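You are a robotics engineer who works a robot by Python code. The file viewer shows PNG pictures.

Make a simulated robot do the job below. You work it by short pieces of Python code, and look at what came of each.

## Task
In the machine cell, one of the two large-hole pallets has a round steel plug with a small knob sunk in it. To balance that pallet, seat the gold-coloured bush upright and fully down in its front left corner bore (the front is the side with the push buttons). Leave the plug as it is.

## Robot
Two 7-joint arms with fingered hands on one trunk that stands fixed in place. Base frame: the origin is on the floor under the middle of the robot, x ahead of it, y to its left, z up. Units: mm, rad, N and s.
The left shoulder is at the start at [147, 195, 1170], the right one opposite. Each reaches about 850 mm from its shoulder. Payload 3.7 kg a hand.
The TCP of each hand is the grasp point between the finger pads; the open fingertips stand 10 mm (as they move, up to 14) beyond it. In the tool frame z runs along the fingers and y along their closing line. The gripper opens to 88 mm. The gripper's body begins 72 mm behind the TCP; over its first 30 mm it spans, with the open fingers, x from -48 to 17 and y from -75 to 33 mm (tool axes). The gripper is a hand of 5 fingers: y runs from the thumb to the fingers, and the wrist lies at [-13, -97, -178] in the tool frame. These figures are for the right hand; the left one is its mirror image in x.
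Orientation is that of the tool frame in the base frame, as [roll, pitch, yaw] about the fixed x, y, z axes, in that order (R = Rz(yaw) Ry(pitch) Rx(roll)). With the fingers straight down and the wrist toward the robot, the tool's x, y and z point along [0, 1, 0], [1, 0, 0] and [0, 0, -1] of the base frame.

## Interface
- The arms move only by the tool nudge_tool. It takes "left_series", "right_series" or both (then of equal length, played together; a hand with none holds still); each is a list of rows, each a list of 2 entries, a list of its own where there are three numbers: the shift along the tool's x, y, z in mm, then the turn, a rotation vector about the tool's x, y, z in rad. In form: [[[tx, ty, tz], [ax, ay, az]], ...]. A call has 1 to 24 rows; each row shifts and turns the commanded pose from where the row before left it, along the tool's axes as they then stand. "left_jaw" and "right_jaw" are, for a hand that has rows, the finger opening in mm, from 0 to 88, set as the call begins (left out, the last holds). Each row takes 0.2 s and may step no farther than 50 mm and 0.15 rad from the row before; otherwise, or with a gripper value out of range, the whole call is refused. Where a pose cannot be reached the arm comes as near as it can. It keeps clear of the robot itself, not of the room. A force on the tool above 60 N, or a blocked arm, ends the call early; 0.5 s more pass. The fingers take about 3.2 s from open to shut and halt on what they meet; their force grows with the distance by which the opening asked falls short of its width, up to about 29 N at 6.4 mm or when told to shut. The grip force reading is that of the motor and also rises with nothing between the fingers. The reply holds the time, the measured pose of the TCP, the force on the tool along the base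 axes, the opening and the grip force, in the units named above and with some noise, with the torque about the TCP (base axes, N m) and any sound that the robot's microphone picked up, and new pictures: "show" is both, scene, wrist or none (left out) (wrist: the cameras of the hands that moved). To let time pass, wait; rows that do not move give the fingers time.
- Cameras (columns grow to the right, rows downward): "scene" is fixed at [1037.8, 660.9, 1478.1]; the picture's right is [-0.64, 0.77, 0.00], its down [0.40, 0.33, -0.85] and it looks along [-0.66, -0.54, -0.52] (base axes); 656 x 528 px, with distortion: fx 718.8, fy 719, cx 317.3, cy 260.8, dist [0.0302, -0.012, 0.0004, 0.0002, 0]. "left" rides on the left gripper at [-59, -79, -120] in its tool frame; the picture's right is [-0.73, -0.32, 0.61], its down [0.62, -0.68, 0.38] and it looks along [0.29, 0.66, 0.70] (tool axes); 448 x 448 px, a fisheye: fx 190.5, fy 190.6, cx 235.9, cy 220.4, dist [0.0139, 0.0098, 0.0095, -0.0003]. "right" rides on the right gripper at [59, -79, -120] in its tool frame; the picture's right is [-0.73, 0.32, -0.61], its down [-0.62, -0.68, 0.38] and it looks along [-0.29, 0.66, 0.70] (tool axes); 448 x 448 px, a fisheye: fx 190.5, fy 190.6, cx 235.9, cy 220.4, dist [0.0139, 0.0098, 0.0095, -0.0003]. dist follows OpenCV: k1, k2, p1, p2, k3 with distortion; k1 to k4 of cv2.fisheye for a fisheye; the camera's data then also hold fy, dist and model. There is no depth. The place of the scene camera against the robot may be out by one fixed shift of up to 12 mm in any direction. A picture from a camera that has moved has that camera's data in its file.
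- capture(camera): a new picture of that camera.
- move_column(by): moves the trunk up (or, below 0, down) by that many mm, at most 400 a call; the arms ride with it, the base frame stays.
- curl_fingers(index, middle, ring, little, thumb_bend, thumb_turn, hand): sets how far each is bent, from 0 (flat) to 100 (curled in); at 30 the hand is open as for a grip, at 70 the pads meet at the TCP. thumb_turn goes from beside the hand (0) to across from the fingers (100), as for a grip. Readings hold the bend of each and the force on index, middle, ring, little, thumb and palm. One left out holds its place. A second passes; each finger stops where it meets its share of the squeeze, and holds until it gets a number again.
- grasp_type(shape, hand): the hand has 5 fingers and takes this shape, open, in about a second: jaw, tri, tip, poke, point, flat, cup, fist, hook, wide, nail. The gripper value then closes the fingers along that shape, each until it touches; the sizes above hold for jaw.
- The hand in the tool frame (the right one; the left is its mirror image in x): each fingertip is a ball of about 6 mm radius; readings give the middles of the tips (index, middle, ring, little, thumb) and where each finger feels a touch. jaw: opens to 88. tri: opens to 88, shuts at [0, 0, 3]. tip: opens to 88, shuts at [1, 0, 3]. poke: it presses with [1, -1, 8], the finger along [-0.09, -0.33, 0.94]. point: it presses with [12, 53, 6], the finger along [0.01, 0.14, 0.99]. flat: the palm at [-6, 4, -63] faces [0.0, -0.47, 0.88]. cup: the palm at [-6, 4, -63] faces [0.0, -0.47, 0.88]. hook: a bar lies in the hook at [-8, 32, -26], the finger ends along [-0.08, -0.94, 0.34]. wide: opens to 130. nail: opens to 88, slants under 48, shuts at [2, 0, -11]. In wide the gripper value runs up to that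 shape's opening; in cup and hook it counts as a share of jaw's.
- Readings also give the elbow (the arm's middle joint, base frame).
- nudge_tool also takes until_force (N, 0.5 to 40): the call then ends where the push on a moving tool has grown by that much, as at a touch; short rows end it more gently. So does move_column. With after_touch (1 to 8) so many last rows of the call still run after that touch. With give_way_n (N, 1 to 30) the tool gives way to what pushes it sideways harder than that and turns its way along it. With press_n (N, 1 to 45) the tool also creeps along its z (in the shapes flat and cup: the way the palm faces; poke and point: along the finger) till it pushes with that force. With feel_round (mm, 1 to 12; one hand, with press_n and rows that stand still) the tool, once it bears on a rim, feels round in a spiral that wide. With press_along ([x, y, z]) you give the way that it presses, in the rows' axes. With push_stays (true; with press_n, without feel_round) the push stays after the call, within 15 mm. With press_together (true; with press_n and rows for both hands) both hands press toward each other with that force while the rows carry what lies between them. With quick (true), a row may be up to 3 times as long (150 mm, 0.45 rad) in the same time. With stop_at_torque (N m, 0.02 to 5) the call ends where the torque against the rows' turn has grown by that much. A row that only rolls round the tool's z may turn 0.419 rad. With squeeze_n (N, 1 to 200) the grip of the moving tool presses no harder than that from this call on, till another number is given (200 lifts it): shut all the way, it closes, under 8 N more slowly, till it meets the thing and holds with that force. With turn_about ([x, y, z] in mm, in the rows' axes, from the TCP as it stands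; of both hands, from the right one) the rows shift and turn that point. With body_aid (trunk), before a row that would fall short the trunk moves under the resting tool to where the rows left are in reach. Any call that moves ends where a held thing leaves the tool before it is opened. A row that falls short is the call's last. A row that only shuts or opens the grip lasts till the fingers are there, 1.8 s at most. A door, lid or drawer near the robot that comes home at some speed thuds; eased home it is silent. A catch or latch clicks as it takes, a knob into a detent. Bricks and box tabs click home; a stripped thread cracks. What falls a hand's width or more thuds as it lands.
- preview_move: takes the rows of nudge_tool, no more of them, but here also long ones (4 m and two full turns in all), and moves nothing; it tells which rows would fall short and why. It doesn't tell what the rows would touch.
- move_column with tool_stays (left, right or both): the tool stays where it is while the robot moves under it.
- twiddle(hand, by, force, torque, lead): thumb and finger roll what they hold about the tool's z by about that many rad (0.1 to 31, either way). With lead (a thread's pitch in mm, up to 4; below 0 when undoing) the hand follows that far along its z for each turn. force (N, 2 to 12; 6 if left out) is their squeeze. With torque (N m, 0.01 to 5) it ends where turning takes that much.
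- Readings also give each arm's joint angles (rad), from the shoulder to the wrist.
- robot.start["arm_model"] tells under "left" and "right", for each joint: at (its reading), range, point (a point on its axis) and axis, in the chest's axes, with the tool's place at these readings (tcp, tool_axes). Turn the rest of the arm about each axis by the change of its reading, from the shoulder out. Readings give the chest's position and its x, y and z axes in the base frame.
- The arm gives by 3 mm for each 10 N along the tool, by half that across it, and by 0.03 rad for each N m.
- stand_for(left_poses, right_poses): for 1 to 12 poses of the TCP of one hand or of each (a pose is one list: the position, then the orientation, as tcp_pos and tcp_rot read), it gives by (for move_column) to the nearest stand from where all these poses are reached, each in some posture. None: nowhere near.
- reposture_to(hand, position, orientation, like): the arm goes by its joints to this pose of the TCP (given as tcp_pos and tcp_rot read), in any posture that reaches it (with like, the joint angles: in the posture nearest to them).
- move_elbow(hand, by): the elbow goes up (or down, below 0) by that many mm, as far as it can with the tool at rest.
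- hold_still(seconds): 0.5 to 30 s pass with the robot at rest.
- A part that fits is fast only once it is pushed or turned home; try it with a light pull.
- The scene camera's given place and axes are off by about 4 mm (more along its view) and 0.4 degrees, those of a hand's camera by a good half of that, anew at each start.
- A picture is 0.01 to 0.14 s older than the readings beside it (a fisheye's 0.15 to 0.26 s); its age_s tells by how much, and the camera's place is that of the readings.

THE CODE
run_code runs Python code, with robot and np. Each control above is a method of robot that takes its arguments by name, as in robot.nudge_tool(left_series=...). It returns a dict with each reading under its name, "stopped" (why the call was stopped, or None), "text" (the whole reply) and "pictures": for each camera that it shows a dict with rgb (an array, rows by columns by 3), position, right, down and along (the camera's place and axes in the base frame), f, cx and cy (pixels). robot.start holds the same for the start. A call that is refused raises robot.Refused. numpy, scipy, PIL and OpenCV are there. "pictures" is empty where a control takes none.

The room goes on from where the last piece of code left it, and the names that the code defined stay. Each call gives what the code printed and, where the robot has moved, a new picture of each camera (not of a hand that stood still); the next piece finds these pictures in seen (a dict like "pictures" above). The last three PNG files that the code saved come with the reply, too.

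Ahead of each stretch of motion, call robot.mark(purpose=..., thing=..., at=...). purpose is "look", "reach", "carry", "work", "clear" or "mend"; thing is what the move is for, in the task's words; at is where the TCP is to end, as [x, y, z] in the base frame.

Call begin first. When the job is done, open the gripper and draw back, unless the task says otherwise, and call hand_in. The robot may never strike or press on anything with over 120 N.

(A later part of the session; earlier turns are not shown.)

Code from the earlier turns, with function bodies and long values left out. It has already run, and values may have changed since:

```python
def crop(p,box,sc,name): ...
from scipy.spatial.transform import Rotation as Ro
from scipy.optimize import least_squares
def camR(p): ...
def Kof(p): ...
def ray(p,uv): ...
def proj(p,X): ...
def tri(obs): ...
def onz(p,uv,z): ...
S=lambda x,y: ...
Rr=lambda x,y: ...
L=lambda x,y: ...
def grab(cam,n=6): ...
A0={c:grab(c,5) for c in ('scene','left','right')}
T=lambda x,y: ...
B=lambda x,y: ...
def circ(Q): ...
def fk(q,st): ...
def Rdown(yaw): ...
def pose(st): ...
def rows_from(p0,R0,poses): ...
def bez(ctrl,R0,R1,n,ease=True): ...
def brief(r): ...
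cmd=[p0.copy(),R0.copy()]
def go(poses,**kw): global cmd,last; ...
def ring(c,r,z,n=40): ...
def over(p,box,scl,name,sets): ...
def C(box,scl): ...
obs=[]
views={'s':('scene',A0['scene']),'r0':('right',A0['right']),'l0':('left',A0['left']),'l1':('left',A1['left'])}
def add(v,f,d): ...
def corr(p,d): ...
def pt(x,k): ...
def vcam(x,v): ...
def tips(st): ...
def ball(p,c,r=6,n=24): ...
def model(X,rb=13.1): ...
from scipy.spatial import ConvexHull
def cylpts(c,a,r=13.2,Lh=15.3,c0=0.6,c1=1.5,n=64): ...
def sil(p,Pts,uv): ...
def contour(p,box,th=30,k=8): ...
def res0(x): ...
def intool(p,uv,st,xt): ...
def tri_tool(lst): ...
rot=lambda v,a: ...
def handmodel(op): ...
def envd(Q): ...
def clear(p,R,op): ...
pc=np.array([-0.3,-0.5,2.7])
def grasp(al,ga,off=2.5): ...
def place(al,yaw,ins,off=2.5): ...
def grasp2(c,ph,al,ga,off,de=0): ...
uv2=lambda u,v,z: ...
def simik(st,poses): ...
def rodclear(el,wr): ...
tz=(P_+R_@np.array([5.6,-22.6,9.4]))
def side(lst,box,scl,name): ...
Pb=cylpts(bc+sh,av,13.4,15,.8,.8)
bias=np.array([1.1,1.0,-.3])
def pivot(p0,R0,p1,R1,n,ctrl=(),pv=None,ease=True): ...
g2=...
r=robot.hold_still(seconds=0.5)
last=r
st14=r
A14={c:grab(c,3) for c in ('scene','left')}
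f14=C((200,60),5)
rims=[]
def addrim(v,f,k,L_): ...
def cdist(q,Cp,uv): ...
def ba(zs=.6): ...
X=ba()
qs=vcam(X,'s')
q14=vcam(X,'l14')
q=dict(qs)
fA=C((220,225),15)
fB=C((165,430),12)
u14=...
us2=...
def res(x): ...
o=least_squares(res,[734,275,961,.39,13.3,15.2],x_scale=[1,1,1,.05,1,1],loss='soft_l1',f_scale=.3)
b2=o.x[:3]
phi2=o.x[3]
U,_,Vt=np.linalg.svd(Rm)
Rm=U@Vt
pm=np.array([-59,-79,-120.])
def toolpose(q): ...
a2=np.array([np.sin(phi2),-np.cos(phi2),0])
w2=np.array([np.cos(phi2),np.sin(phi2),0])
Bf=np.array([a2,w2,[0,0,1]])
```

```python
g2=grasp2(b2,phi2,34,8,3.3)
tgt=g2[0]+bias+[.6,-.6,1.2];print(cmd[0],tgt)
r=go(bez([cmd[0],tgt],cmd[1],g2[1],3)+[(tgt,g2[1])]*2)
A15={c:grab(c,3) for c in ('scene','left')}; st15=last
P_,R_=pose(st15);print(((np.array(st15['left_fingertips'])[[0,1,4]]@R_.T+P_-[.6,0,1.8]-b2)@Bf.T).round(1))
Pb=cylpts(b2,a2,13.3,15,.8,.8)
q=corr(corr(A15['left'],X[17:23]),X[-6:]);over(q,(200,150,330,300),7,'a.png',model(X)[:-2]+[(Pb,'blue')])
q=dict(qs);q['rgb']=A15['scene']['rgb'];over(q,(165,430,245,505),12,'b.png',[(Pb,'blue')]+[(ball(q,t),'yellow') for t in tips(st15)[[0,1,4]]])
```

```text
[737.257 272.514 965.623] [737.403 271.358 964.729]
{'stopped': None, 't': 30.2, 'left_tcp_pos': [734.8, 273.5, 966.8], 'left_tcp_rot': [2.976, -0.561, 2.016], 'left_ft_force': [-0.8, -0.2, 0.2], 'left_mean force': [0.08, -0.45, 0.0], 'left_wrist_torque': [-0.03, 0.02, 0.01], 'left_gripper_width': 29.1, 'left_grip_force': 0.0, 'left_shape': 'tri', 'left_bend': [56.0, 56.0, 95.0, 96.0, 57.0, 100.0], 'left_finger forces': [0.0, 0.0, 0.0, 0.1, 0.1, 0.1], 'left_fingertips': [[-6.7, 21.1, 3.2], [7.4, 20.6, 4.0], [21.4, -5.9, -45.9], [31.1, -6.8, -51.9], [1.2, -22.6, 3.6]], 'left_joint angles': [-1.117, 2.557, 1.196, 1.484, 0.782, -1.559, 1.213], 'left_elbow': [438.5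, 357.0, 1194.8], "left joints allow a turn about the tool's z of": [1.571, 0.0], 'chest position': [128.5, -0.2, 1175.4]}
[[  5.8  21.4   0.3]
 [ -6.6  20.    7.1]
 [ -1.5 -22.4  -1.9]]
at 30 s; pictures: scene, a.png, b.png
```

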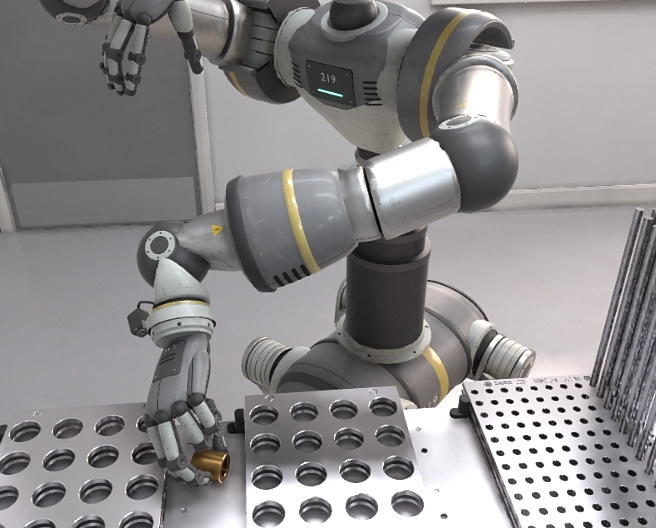

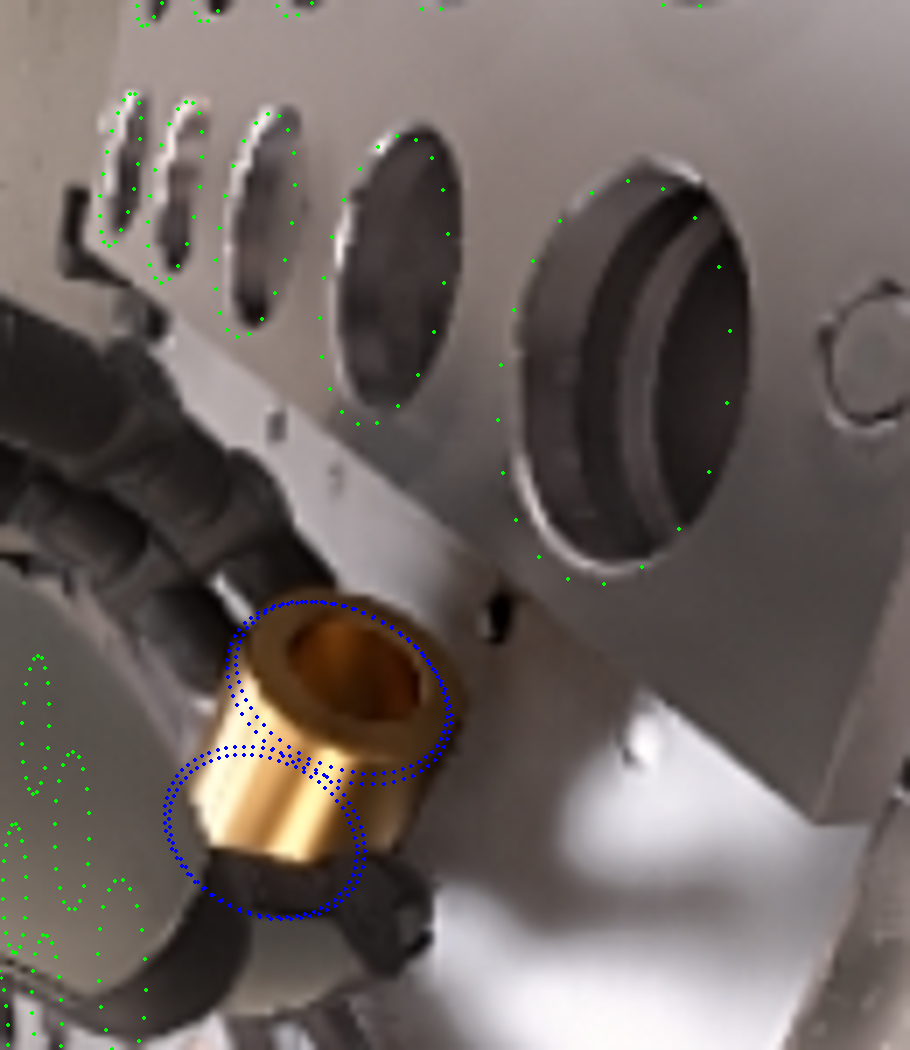

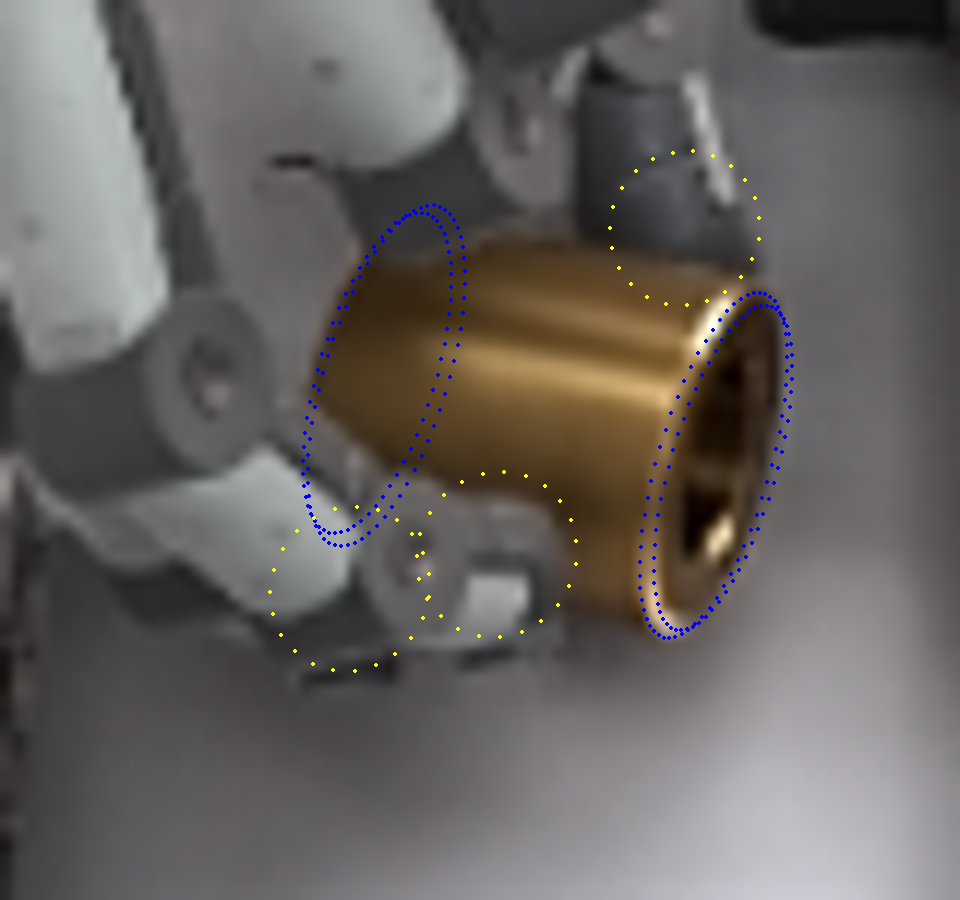

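```python
tgt=cmd[0]+[2.0,-3.2,-3.3]
r=go(bez([cmd[0],tgt],cmd[1],g2[1],2)+[(tgt,g2[1])]*2)
A16={c:grab(c,3) for c in ('scene','left')}; st16=last
P_,R_=pose(st16);print(((np.array(st16['left_fingertips'])[[0,1,4]]@R_.T+P_-b2)@Bf.T).round(1))
q=corr(A16['left'],X[17:23]);over(q,(200,60,360,300),5,'a.png',model(X)[:-2]+[(Pb,'blue')])
q=dict(qs);q['rgb']=A16['scene']['rgb'];over(q,(165,430,245,505),12,'b.png',[(Pb,'blue')]+[(ball(q,t),'yellow') for t in tips(st16)[[0,1,4]]])
```

```text
{'stopped': None, 't': 31.2, 'left_tcp_pos': [737.8, 268.6, 962.9], 'left_tcp_rot': [2.976, -0.563, 2.016], 'left_ft_force': [-0.7, 0.4, 0.1], 'left_mean force': [-0.12, -0.01, 0.2], 'left_wrist_torque': [0.03, 0.01, -0.07], 'left_gripper_width': 29.1, 'left_grip_force': 0.1, 'left_shape': 'tri', 'left_bend': [56.0, 56.0, 95.0, 96.0, 57.0, 100.0], 'left_finger forces': [0.1, 0.0, 0.1, 0.0, 0.5, 0.1], 'left_fingertips': [[-6.7, 21.1, 3.2], [7.4, 20.6, 4.0], [21.4, -5.9, -45.9], [31.1, -6.8, -51.9], [1.2, -22.6, 3.6]], 'left_touch': [None, None, None, None, [-2.7, -24.9, 10.2]], 'left_joint angles': [-1.162, 2.562, 1.253, 1.463, 0.747, -1.576, 1.19], 'left_elbow': [441.5, 351.1, 1182.8], "left joints allow a turn about the tool's z of": [1.571, 0.0], 'chest position': [127.9, -0.2, 1175.9]}
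[[ 11.6  23.   -1.8]
 [ -0.7  21.7   5. ]
 [  4.4 -20.7  -4. ]]
at 31 s; pictures: scene, left, a.png, b.png
```

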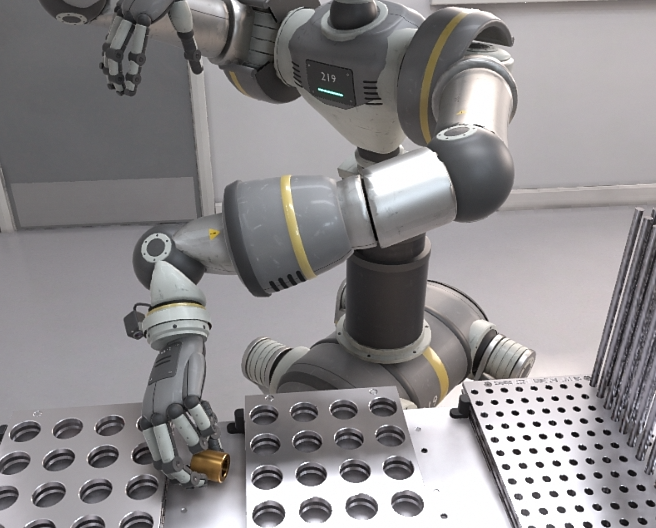

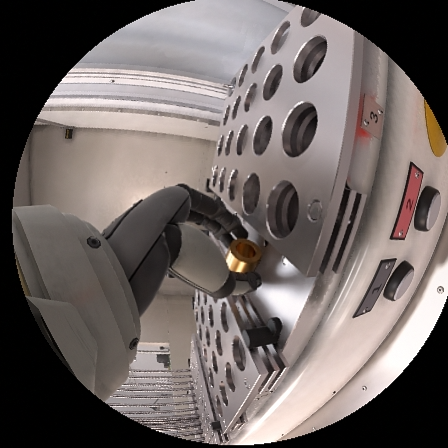

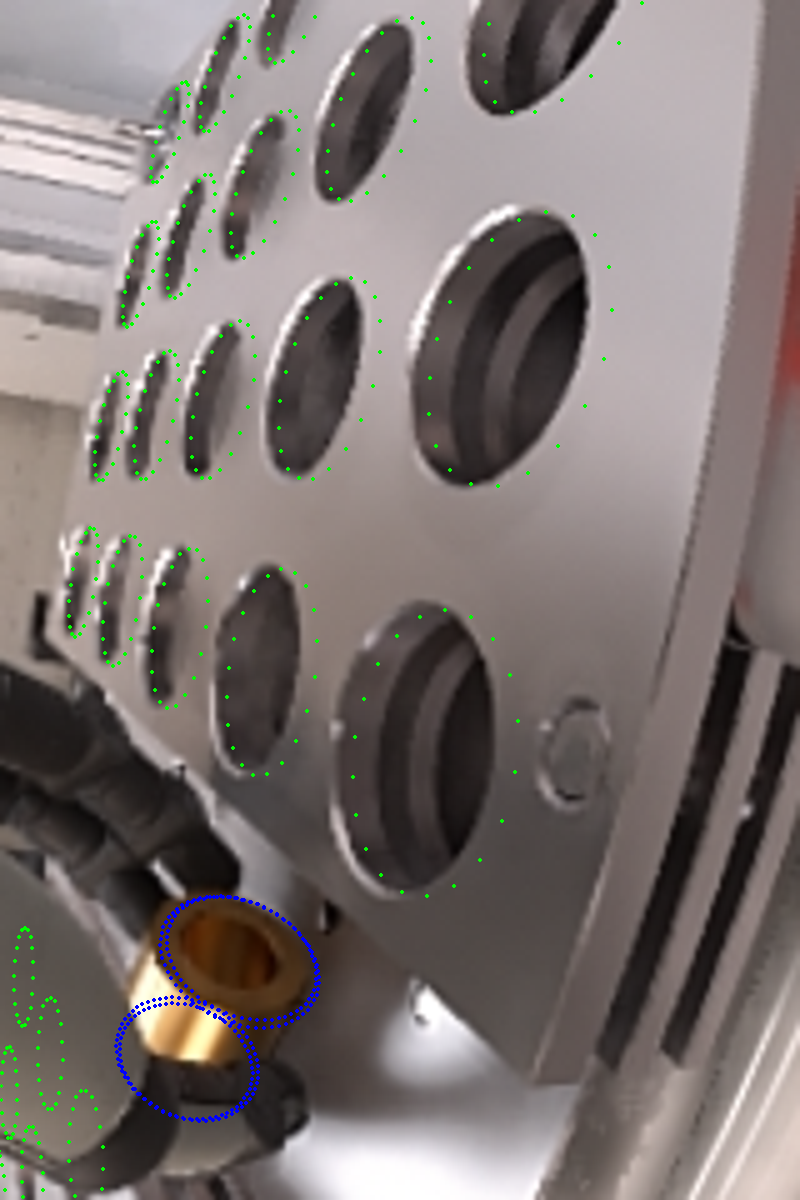

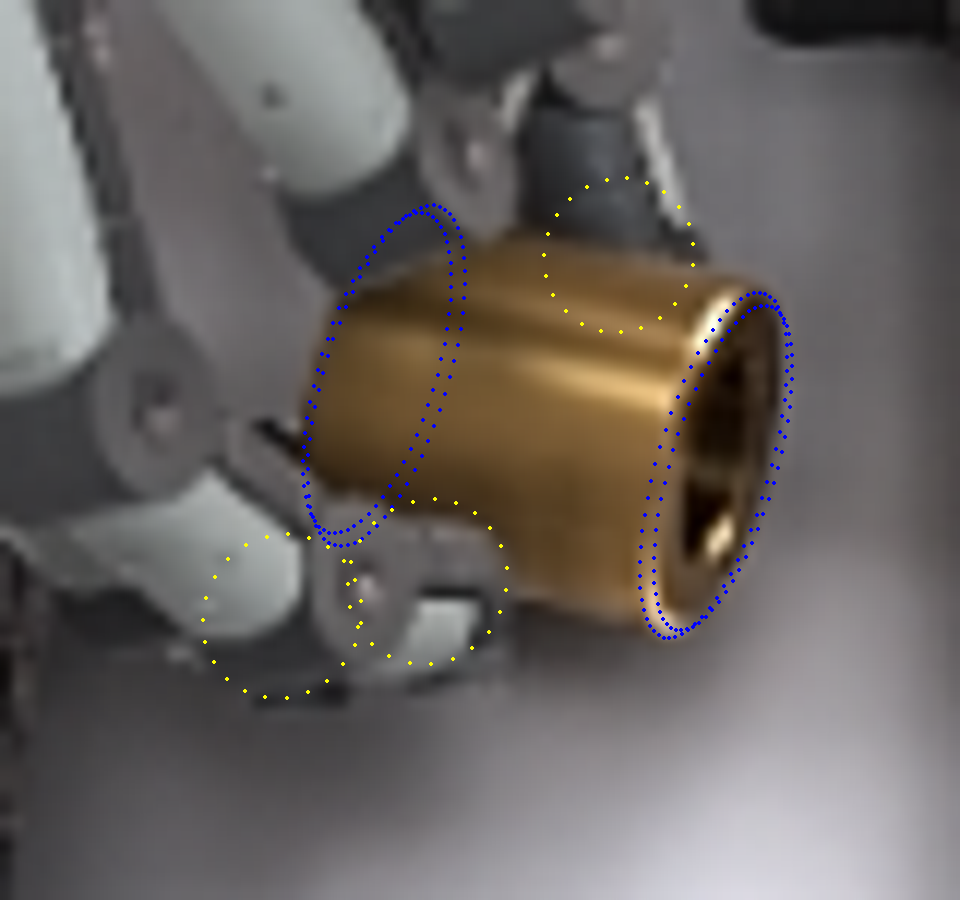

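```python
tgt=cmd[0]+[-.4,.4,.5]
r=go([(tgt,cmd[1])]*6,left_jaw=0,squeeze_n=8)
A17={c:grab(c,3) for c in ('scene','left')}; st17=last
P_,R_=pose(st17);print(((np.array([t for t in st17['left_touch'] if t])@R_.T+P_-b2)@Bf.T).round(1))
side([A16['left'],A17['left']],(205,215,285,300),9,'a.png')
q=dict(qs);q['rgb']=A17['scene']['rgb'];over(q,(165,430,245,505),12,'b.png',[(Pb,'blue')])
```

```text
{'stopped': None, 't': 33.2, 'left_tcp_pos': [736.5, 269.0, 963.5], 'left_tcp_rot': [2.976, -0.563, 2.016], 'left_ft_force': [-0.6, -0.1, -0.2], 'left_mean force': [0.01, 0.01, 0.18], 'left_wrist_torque': [0.0, 0.02, -0.03], 'left_gripper_width': 21.6, 'left_grip_force': 8.5, 'left_shape': 'tri', 'left_bend': [61.0, 61.0, 100.0, 100.0, 60.0, 100.0], 'left_finger forces': [3.0, 3.8, 0.1, 0.0, 7.0, 0.0], 'left_fingertips': [[-6.1, 15.6, 2.9], [7.0, 16.5, 3.4], [21.1, -5.7, -52.8], [30.5, -6.1, -57.7], [-0.6, -16.2, 1.9]], 'left_touch': [[-5.5, 12.0, 0.9], [5.9, 11.1, 3.1], None, None, [0.9, -12.2, 1.8]], 'left_joint angles': [-1.161, 2.559, 1.251, 1.468, 0.747, -1.578, 1.192], 'left_elbow': [438.7, 354.4, 1184.2], "left joints allow a turn about the tool's z of": [1.571, 0.0], 'chest position': [127.9, -0.2, 1175.9]}
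[[ 10.9  12.6   0.1]
 [  0.1  11.2   4.2]
 [  4.8 -11.7  -0.6]]
at 33 s; pictures: scene, left, a.png, b.png
```

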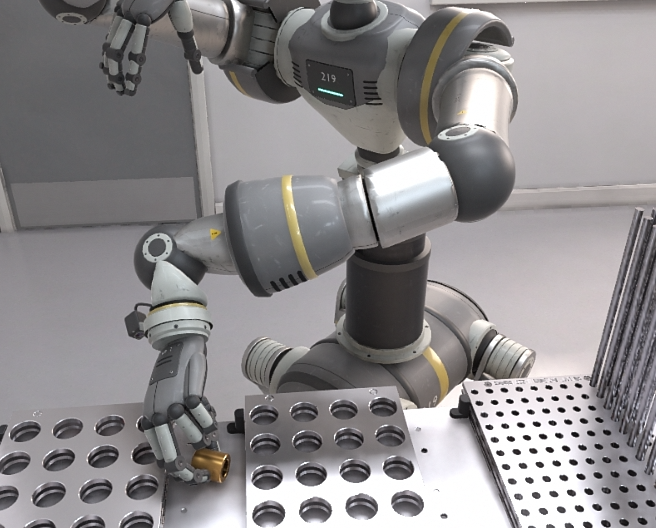

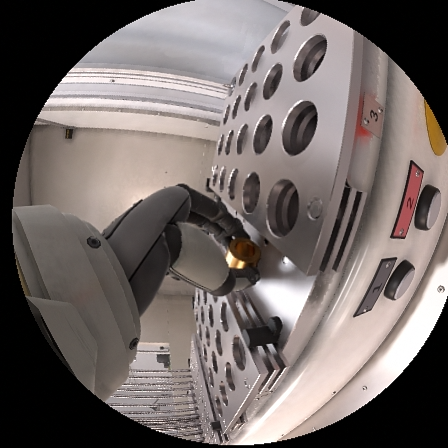

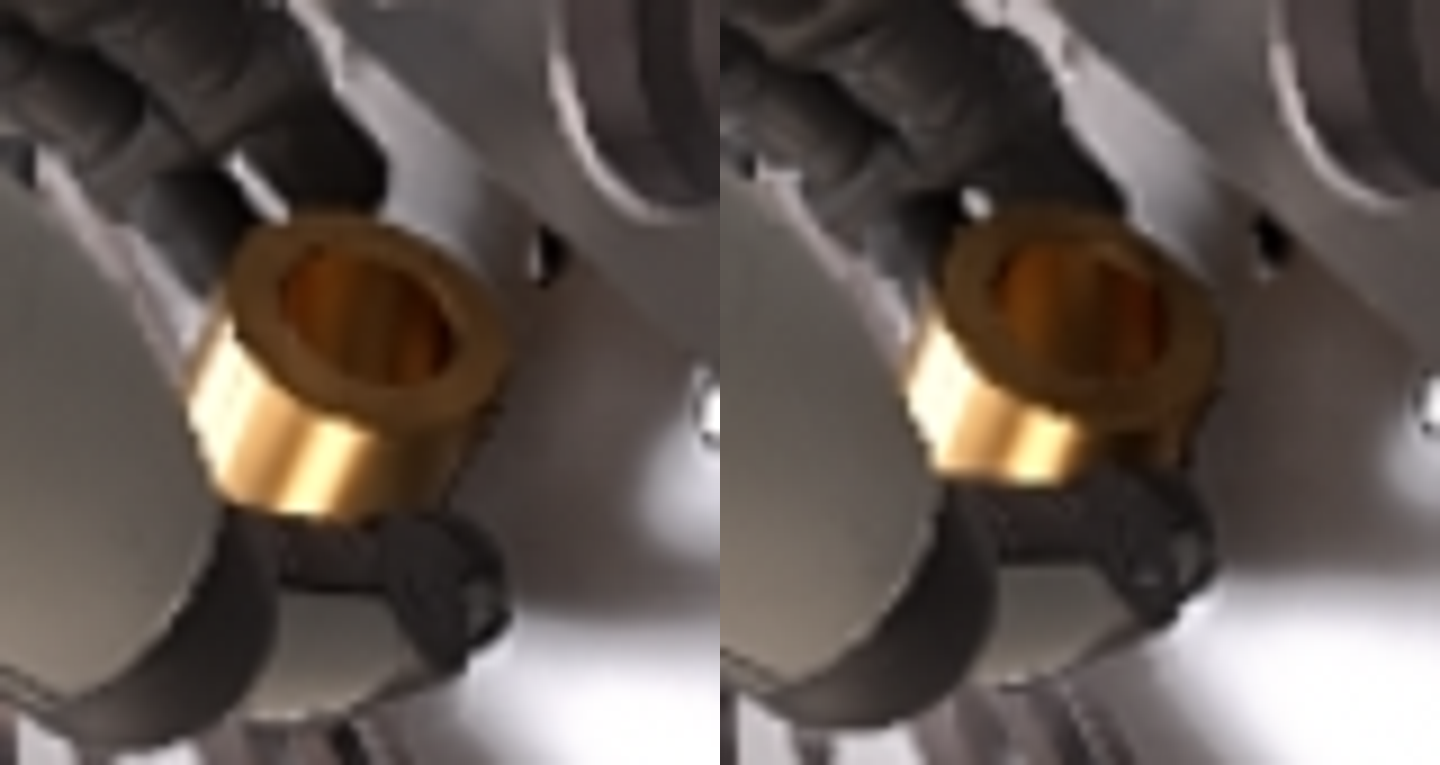

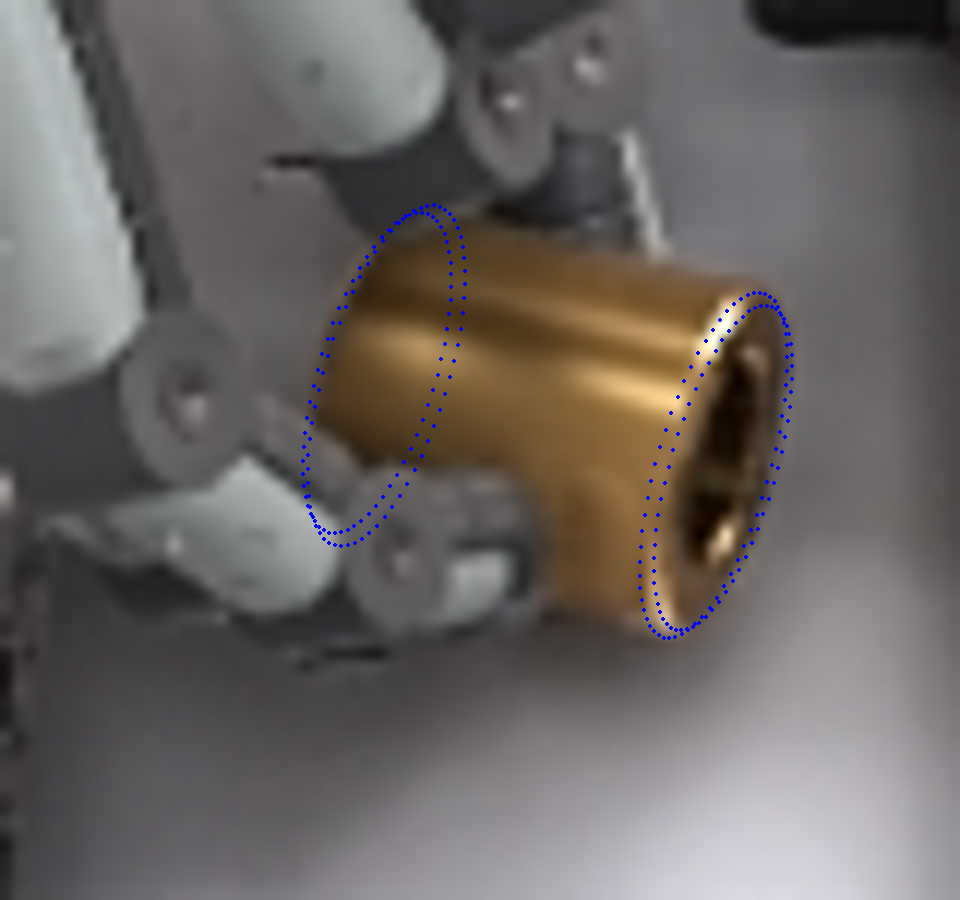

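```python
tg=pt(X,(1,0,0));ZP=X[7]
robot.mark(purpose='mend',thing='gold-coloured bush',at=(tg+[0,0,25]).round(1).tolist())
Ra=rot(w2,np.radians(-25))@cmd[1]
pa=cmd[0]+cmd[1]@pc+[-1,0,12]-Ra@pc
ps=pivot(cmd[0],cmd[1],pa,Ra,8)
r=go(ps+[ps[-1]]*3)
A18={c:grab(c,3) for c in ('scene','left')}; st18=last
side([A17['left'],A18['left']],(205,215,285,300),9,'a.png')
crop(A18['scene'],(165,425,245,500),12,'b.png')
crop(A18['left'],(215,225,275,285),15,'c.png')
```

```text
{'stopped': None, 't': 35.5, 'left_tcp_pos': [733.5, 272.1, 975.5], 'left_tcp_rot': [3.017, -0.125, 2.008], 'left_ft_force': [0.0, 0.3, -1.0], 'left_mean force': [-0.35, -0.2, -0.83], 'left_wrist_torque': [-0.01, 0.02, 0.0], 'left_gripper_width': 21.0, 'left_grip_force': 8.3, 'left_shape': 'tri', 'left_bend': [61.0, 61.0, 100.0, 100.0, 60.0, 100.0], 'left_finger forces': [2.8, 3.6, 0.0, 0.0, 6.7, 0.1], 'left_fingertips': [[-8.6, 16.5, 3.2], [7.0, 16.5, 3.4], [21.3, -3.4, -54.6], [30.9, -5.3, -59.6], [-0.6, -16.2, 1.9]], 'left_touch': [[-7.1, 11.8, 0.7], [5.9, 12.5, 2.6], None, None, [0.9, -13.1, 2.1]], 'left_joint angles': [-0.977, 2.379, 1.11, 1.627, 0.93, -1.218, 1.45], 'left_elbow': [401.5, 407.7, 1222.9], "left joints allow a turn about the tool's z of": [2.094, -0.698], 'chest position': [128.8, 1.4, 1175.2]}
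at 36 s; pictures: scene, left, a.png, b.png, c.png
```

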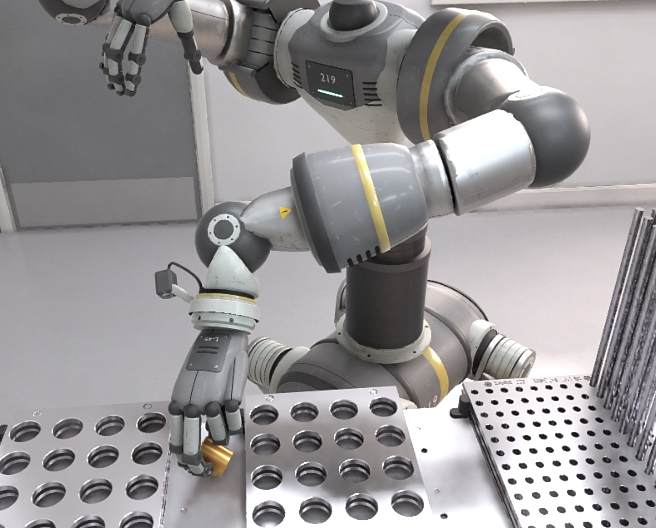

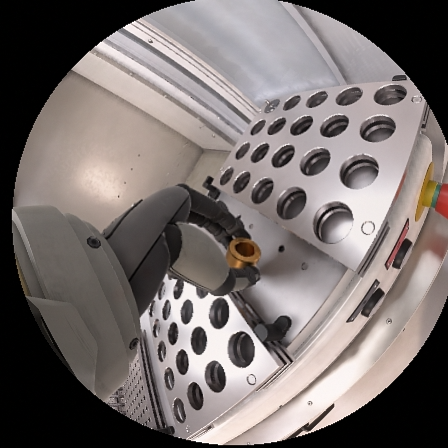

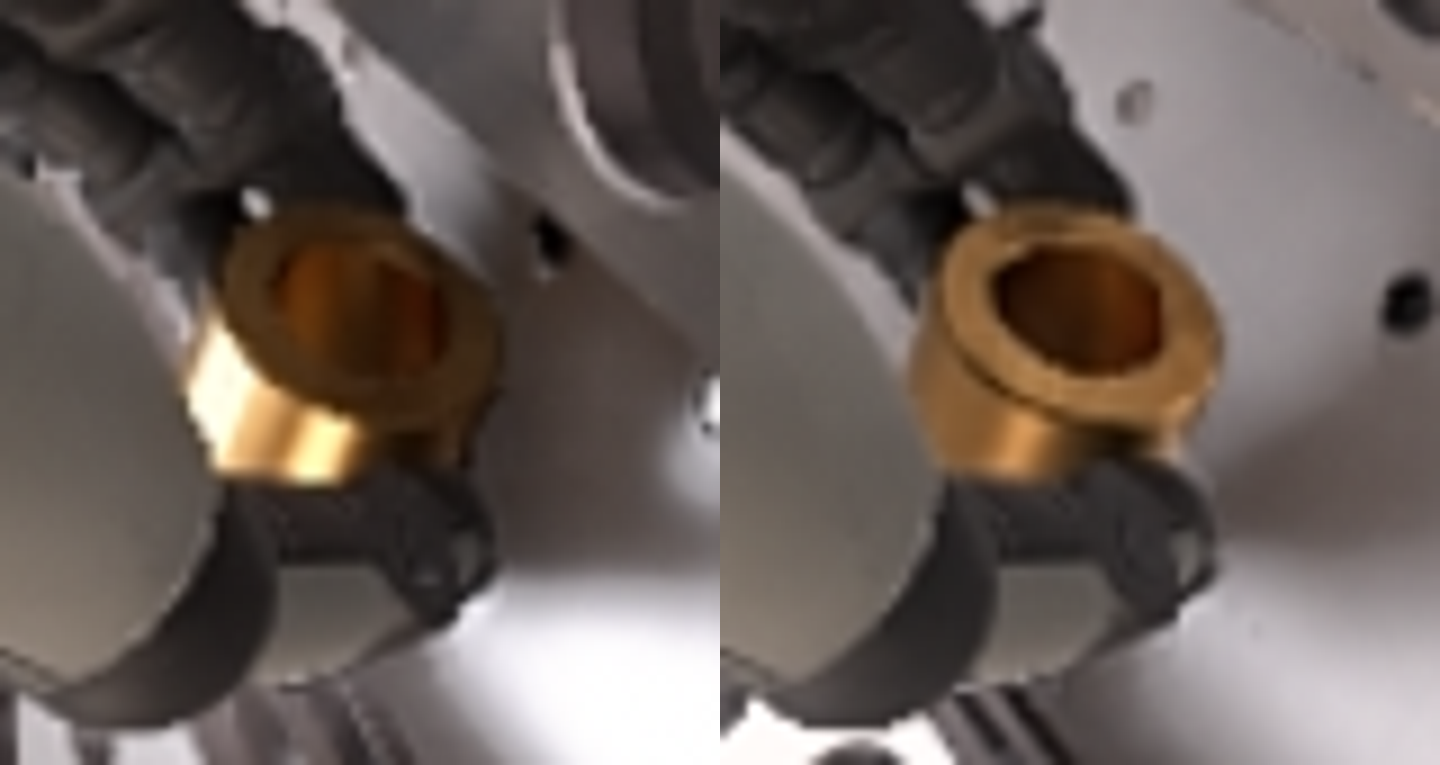

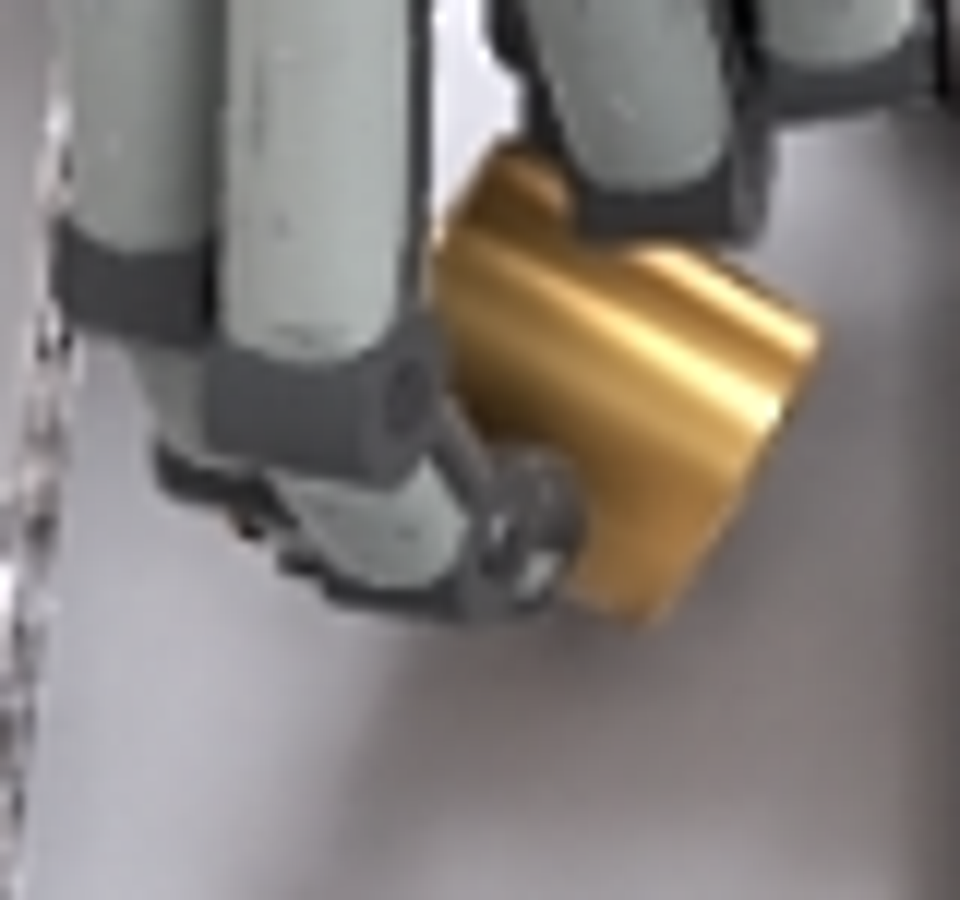

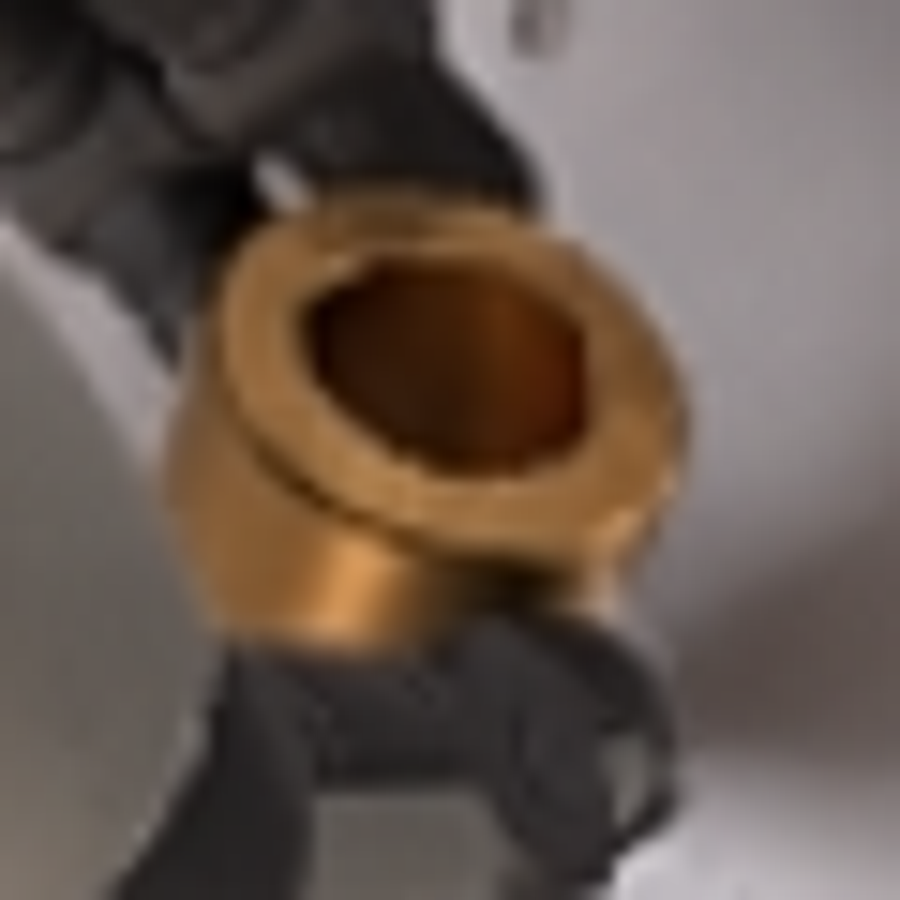

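```python
def toolcam():
    q=dict(A18['left']);q['position']=pm+Rm@X[17:20];q['right'],q['down'],q['along']=(Rm@Ro.from_rotvec(X[20:23]).as_matrix()).T;return q
qt=toolcam()
def circ3(c,a,r,n=90):
    u=np.cross(a,[0,1,.02]);u/=np.linalg.norm(u);v=np.cross(a,u);t=np.linspace(0,2*np.pi,n,endpoint=False)[:,None];return c+r*(np.cos(t)*u+np.sin(t)*v)
fC=C((215,225),15);fD=C((165,425),12)
h_sil=np.array([fC(*a) for a in [(225,280),(265,225),(330,195),(400,188),(500,207),(590,255),(655,330),(690,420),(680,490),(650,550),(165,450),(185,370),(172,515),(205,595)]])
h_in=np.array([fC(*a) for a in [(303,330),(325,288),(400,255),(490,265),(560,305),(592,380),(575,445),(490,478),(400,455),(330,400)]])
h_face=np.array([fC(*a) for a in [(226,330),(240,400),(285,465),(350,510),(450,548),(560,555)]])
s18=np.array([fD(*a) for a in [(435,235),(465,185),(497,142),(710,250),(770,288),(822,325),(790,400),(740,500),(690,585),(655,628),(610,617),(570,597)]])
s17=np.array([fB(*a) for a in [(360,258),(328,325),(313,400),(490,218),(600,243),(700,272),(760,293),(783,325),(790,400),(772,490),(735,585),(700,625),(668,642),(610,625),(545,605)]])
tp=np.mean([[t for t in st['left_touch'] if t] for st in (st17,st18)],0)
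def axv(x): a=np.array([-np.cos(x[3]),x[4],-np.sin(x[3])]);return a/np.linalg.norm(a)
def fitb(hs,hi_,hf,scs,tp,x0):
    def res(x):
        c=x[:3];a=axv(x);Pts=cylpts(c,a,13.4,15,.8,.8);d=tp-c
        r=[sil(qt,Pts,hs)/.4,cdist(qt,circ3(c+a*14.4,a,8.1),hi_)/.5,cdist(qt,circ3(c+a*15,a,12.7),hf)/.5,(np.linalg.norm(d-np.outer(d@a,a),axis=1)-12.8)/.4]
        for i,(st,uv) in enumerate(scs):
            P_,R_=pose(st);r+=[sil(qs,Pts@R_.T+P_+x[5+3*i:8+3*i],uv)/.3,x[5+3*i:8+3*i]/1.]
        return np.concatenate(r)
    o=least_squares(res,np.r_[x0,np.zeros(3*len(scs))],x_scale='jac');sd=np.sqrt(np.diag(np.linalg.inv(o.jac.T@o.jac)))
    print(o.x,sd[:5],o.fun.std(),np.degrees(o.x[3]));return o.x
xb=fitb(h_sil,h_in,h_face,[(st17,s17),(st18,s18)],tp,[3,0,4,.65,0])
cb_,ab_=xb[:3],axv(xb);print(cb_,ab_,(tp-cb_)@ab_)
over(qt,(215,225,275,285),15,'a.png',[(cylpts(cb_,ab_,13.4,15,.8,.8),'blue'),(circ3(cb_+ab_*14.4,ab_,8.1),'lime')])
def placeT(yaw,h):
    y=np.array([0,1.,0]);y-=ab_*(y@ab_);y/=np.linalg.norm(y);Tm=np.array([y,np.cross(ab_,y),ab_]).T
    R=rot([0,0,1],np.radians(yaw))@Tm.T;return tg+[0,0,15+h]-R@cb_,R
for yw in (30,36,42,48,55):
    pl=placeT(yw,-6);hv=placeT(yw,7)
    a0=cmd[0]+cmd[1]@cb_
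    ps=pivot(cmd[0],cmd[1],hv[0],hv[1],18,[a0+[0,0,30],(a0+tg)/2+[0,0,32],tg+[0,0,27]],pv=cb_)
    o=simik(last,ps+[pl])
    print(yw,clear(*pl,21),min(rodclear(a[1],a[2]) for a in o),o[-1][0].round(2),o[-1][1].round())
    print('  path',min(min(clear(*p,21).values()) for p in ps),min(envd(cylpts(cb_,ab_)@p[1].T+p[0]).min() for p in ps).round(1),robot.preview_move(left_series=rows_from(cmd[0],cmd[1],ps+[pl]))['text'].split('\n')[0][:150])
```

```text
[ 4.299 -0.164  3.87   0.643  0.064  0.192  1.742  0.268  0.043  0.144 -0.587] [0.162 0.19  0.274 0.008 0.008] 1.8328354646070244 36.83902644435526
[ 4.299 -0.164  3.87 ] [-0.799  0.064 -0.598] [11.076  0.099  3.062]
30 {'idx': 13.0, 'mid': 1.4, 'thumb': 4.3, 'ring': 1.5, 'lit': 11.7, 'cam': 96.8, 'wrist': 28.4} 21 [-1.09  2.15  1.09  1.81  0.28 -0.5   2.59] [ 353.  460. 1184.]
  path 3.6 6.7 every row is in reach
36 {'idx': 13.0, 'mid': 1.4, 'thumb': 4.3, 'ring': 2.5, 'lit': 13.3, 'cam': 99.9, 'wrist': 29.2} 22 [-1.09  2.17  1.1   1.85  0.26 -0.65  2.68] [ 358.  456. 1185.]
  path 3.6 6.7 every row is in reach
42 {'idx': 13.0, 'mid': 1.4, 'thumb': 4.3, 'ring': 3.6, 'lit': 12.9, 'cam': 103.9, 'wrist': 31.3} 23 [-1.09  2.2   1.1   1.88  0.26 -0.8   2.75] [ 365.  449. 1186.]
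  path 3.6 6.7 every row is in reach
48 {'idx': 13.0, 'mid': 1.4, 'thumb': 4.3, 'ring': 4.6, 'lit': 5.4, 'cam': 108.5, 'wrist': 34.8} 26 [-1.09  2.24  1.09  1.9   0.27 -0.94  2.81] [ 374.  441. 1187.]
  path 3.6 6.7 every row is in reach
55 {'idx': 13.0, 'mid': 1.4, 'thumb': 4.3, 'ring': 5.5, 'lit': 5.1, 'cam': 114.3, 'wrist': 40.1} 34 [-1.09  2.29  1.09  1.91  0.3  -1.1   2.88] [ 387.  429. 1189.]
  path 3.6 6.7 every row is in reach
at 36 s; pictures: scene, a.png
```

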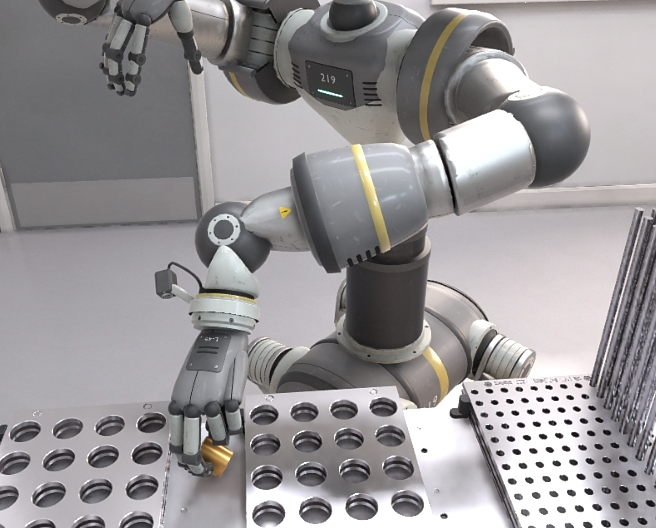

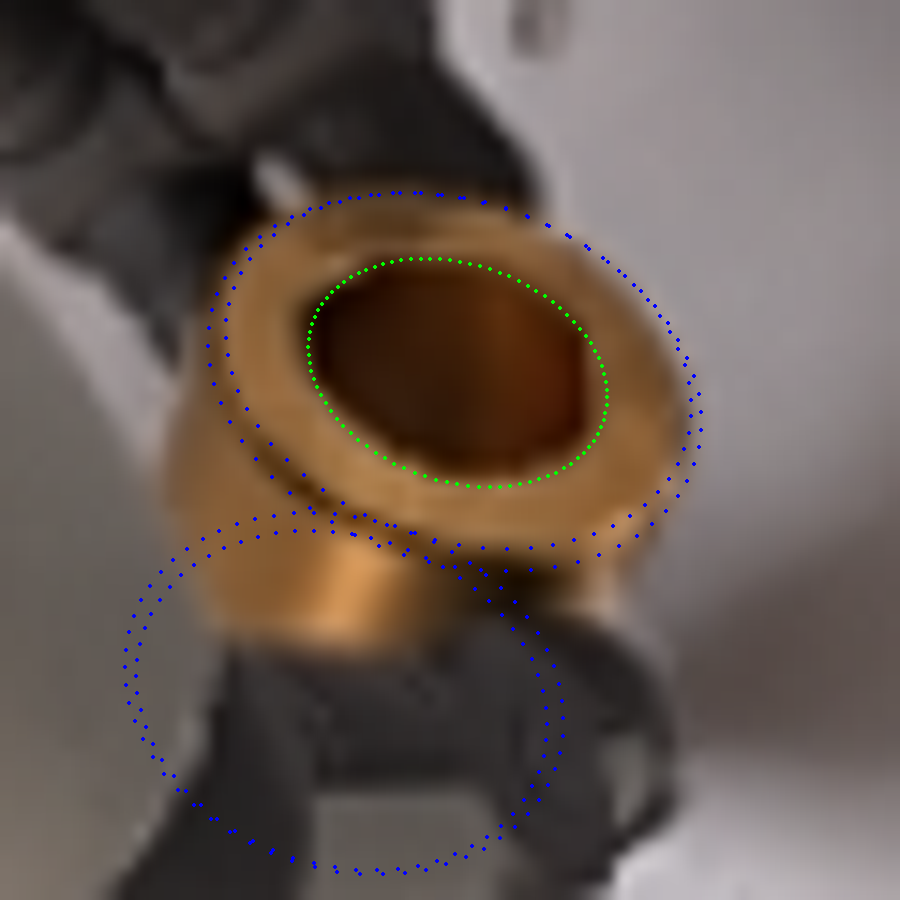

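```python
xb=fitb(h_sil[:-2],h_in,h_face,[(st17,s17),(st18,s18)],tp,[3,0,4,.65,0])
cb_,ab_=xb[:3],axv(xb);print(cb_,ab_,(tp-cb_)@ab_)
print('cmd-meas',cmd[0]-pose(last)[0],Ro.from_matrix(cmd[1]@pose(last)[1].T).as_rotvec())
bias=np.array([1.8,-.3,-.8])
hv=placeT(44,7);pl=placeT(44,-6);a0=cmd[0]+cmd[1]@cb_
ps=pivot(cmd[0],cmd[1],hv[0]+bias,hv[1],20,[a0+[0,0,32],(a0+tg)/2+[0,0,34],tg+[0,0,28]],pv=cb_)
o=simik(last,ps+[pl]);rc=min(rodclear(a[1],a[2]) for a in o);print(rc,clear(*pl,21))
assert rc>18 and 33<np.degrees(xb[3])<42
r=go(ps+[ps[-1]]*2)
A19={c:grab(c,4) for c in ('scene','left','right')}; st19=last
side([A18['left'],A19['left']],(205,215,285,300),9,'a.png')
P_,R_=pose(st19);q=dict(qs);q['rgb']=A19['scene']['rgb'];over(q,(110,365,200,455),11,'b.png',[(cylpts(cb_,ab_,13.4,15,.8,.8)@R_.T+P_,'blue'),(ring(tg,14.2,ZP),'lime')])
q=corr(A19['left'],X[17:23]);over(q,(190,170,330,320),7,'c.png',model(X)[:-2])
```

```text
[ 4.627 -0.068  2.701  0.592  0.038  0.244  2.147 -0.899  0.842  0.857 -0.826] [0.164 0.19  0.293 0.009 0.007] 0.8568676270562481 33.91216239580572
[ 4.627 -0.068  2.701] [-0.829  0.038 -0.558] [10.576 -0.688  3.031]
cmd-meas [ 4.091 -2.464 -1.268] [0.026 0.009 0.006]
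23 {'idx': 12.7, 'mid': 0.7, 'thumb': 4.9, 'ring': 1.5, 'lit': 8.5, 'cam': 101.1, 'wrist': 27.6}
{'stopped': None, 't': 40.0, 'left_tcp_pos': [737.3, 198.9, 999.9], 'left_tcp_rot': [3.09, 1.008, 2.289], 'left_ft_force': [-0.3, -0.1, -1.4], 'left_mean force': [0.14, 0.17, -0.31], 'left_wrist_torque': [0.01, 0.02, 0.0], 'left_gripper_width': 21.6, 'left_grip_force': 7.4, 'left_shape': 'tri', 'left_bend': [62.0, 61.0, 100.0, 100.0, 60.0, 100.0], 'left_finger forces': [3.6, 3.4, 0.1, 0.0, 6.9, 0.0], 'left_fingertips': [[-7.1, 15.1, 2.6], [7.0, 16.5, 3.4], [21.3, -3.4, -54.6], [30.9, -5.3, -59.6], [-0.6, -16.2, 1.9]], 'left_touch': [[-7.5, 12.0, 0.9], [6.0, 12.3, 3.2], None, None, [-0.1, -13.1, 2.1]], 'left_joint angles': [-1.068, 2.18, 1.079, 1.897, 0.218, -0.777, 2.857], 'left_elbow': [359.0, 451.4, 1189.0], "left joints allow a turn about the tool's z of": [0.698, -2.443], 'chest position': [128.5, 0.3, 1176.0]}
at 40 s; pictures: scene, left, a.png, b.png, c.png
```

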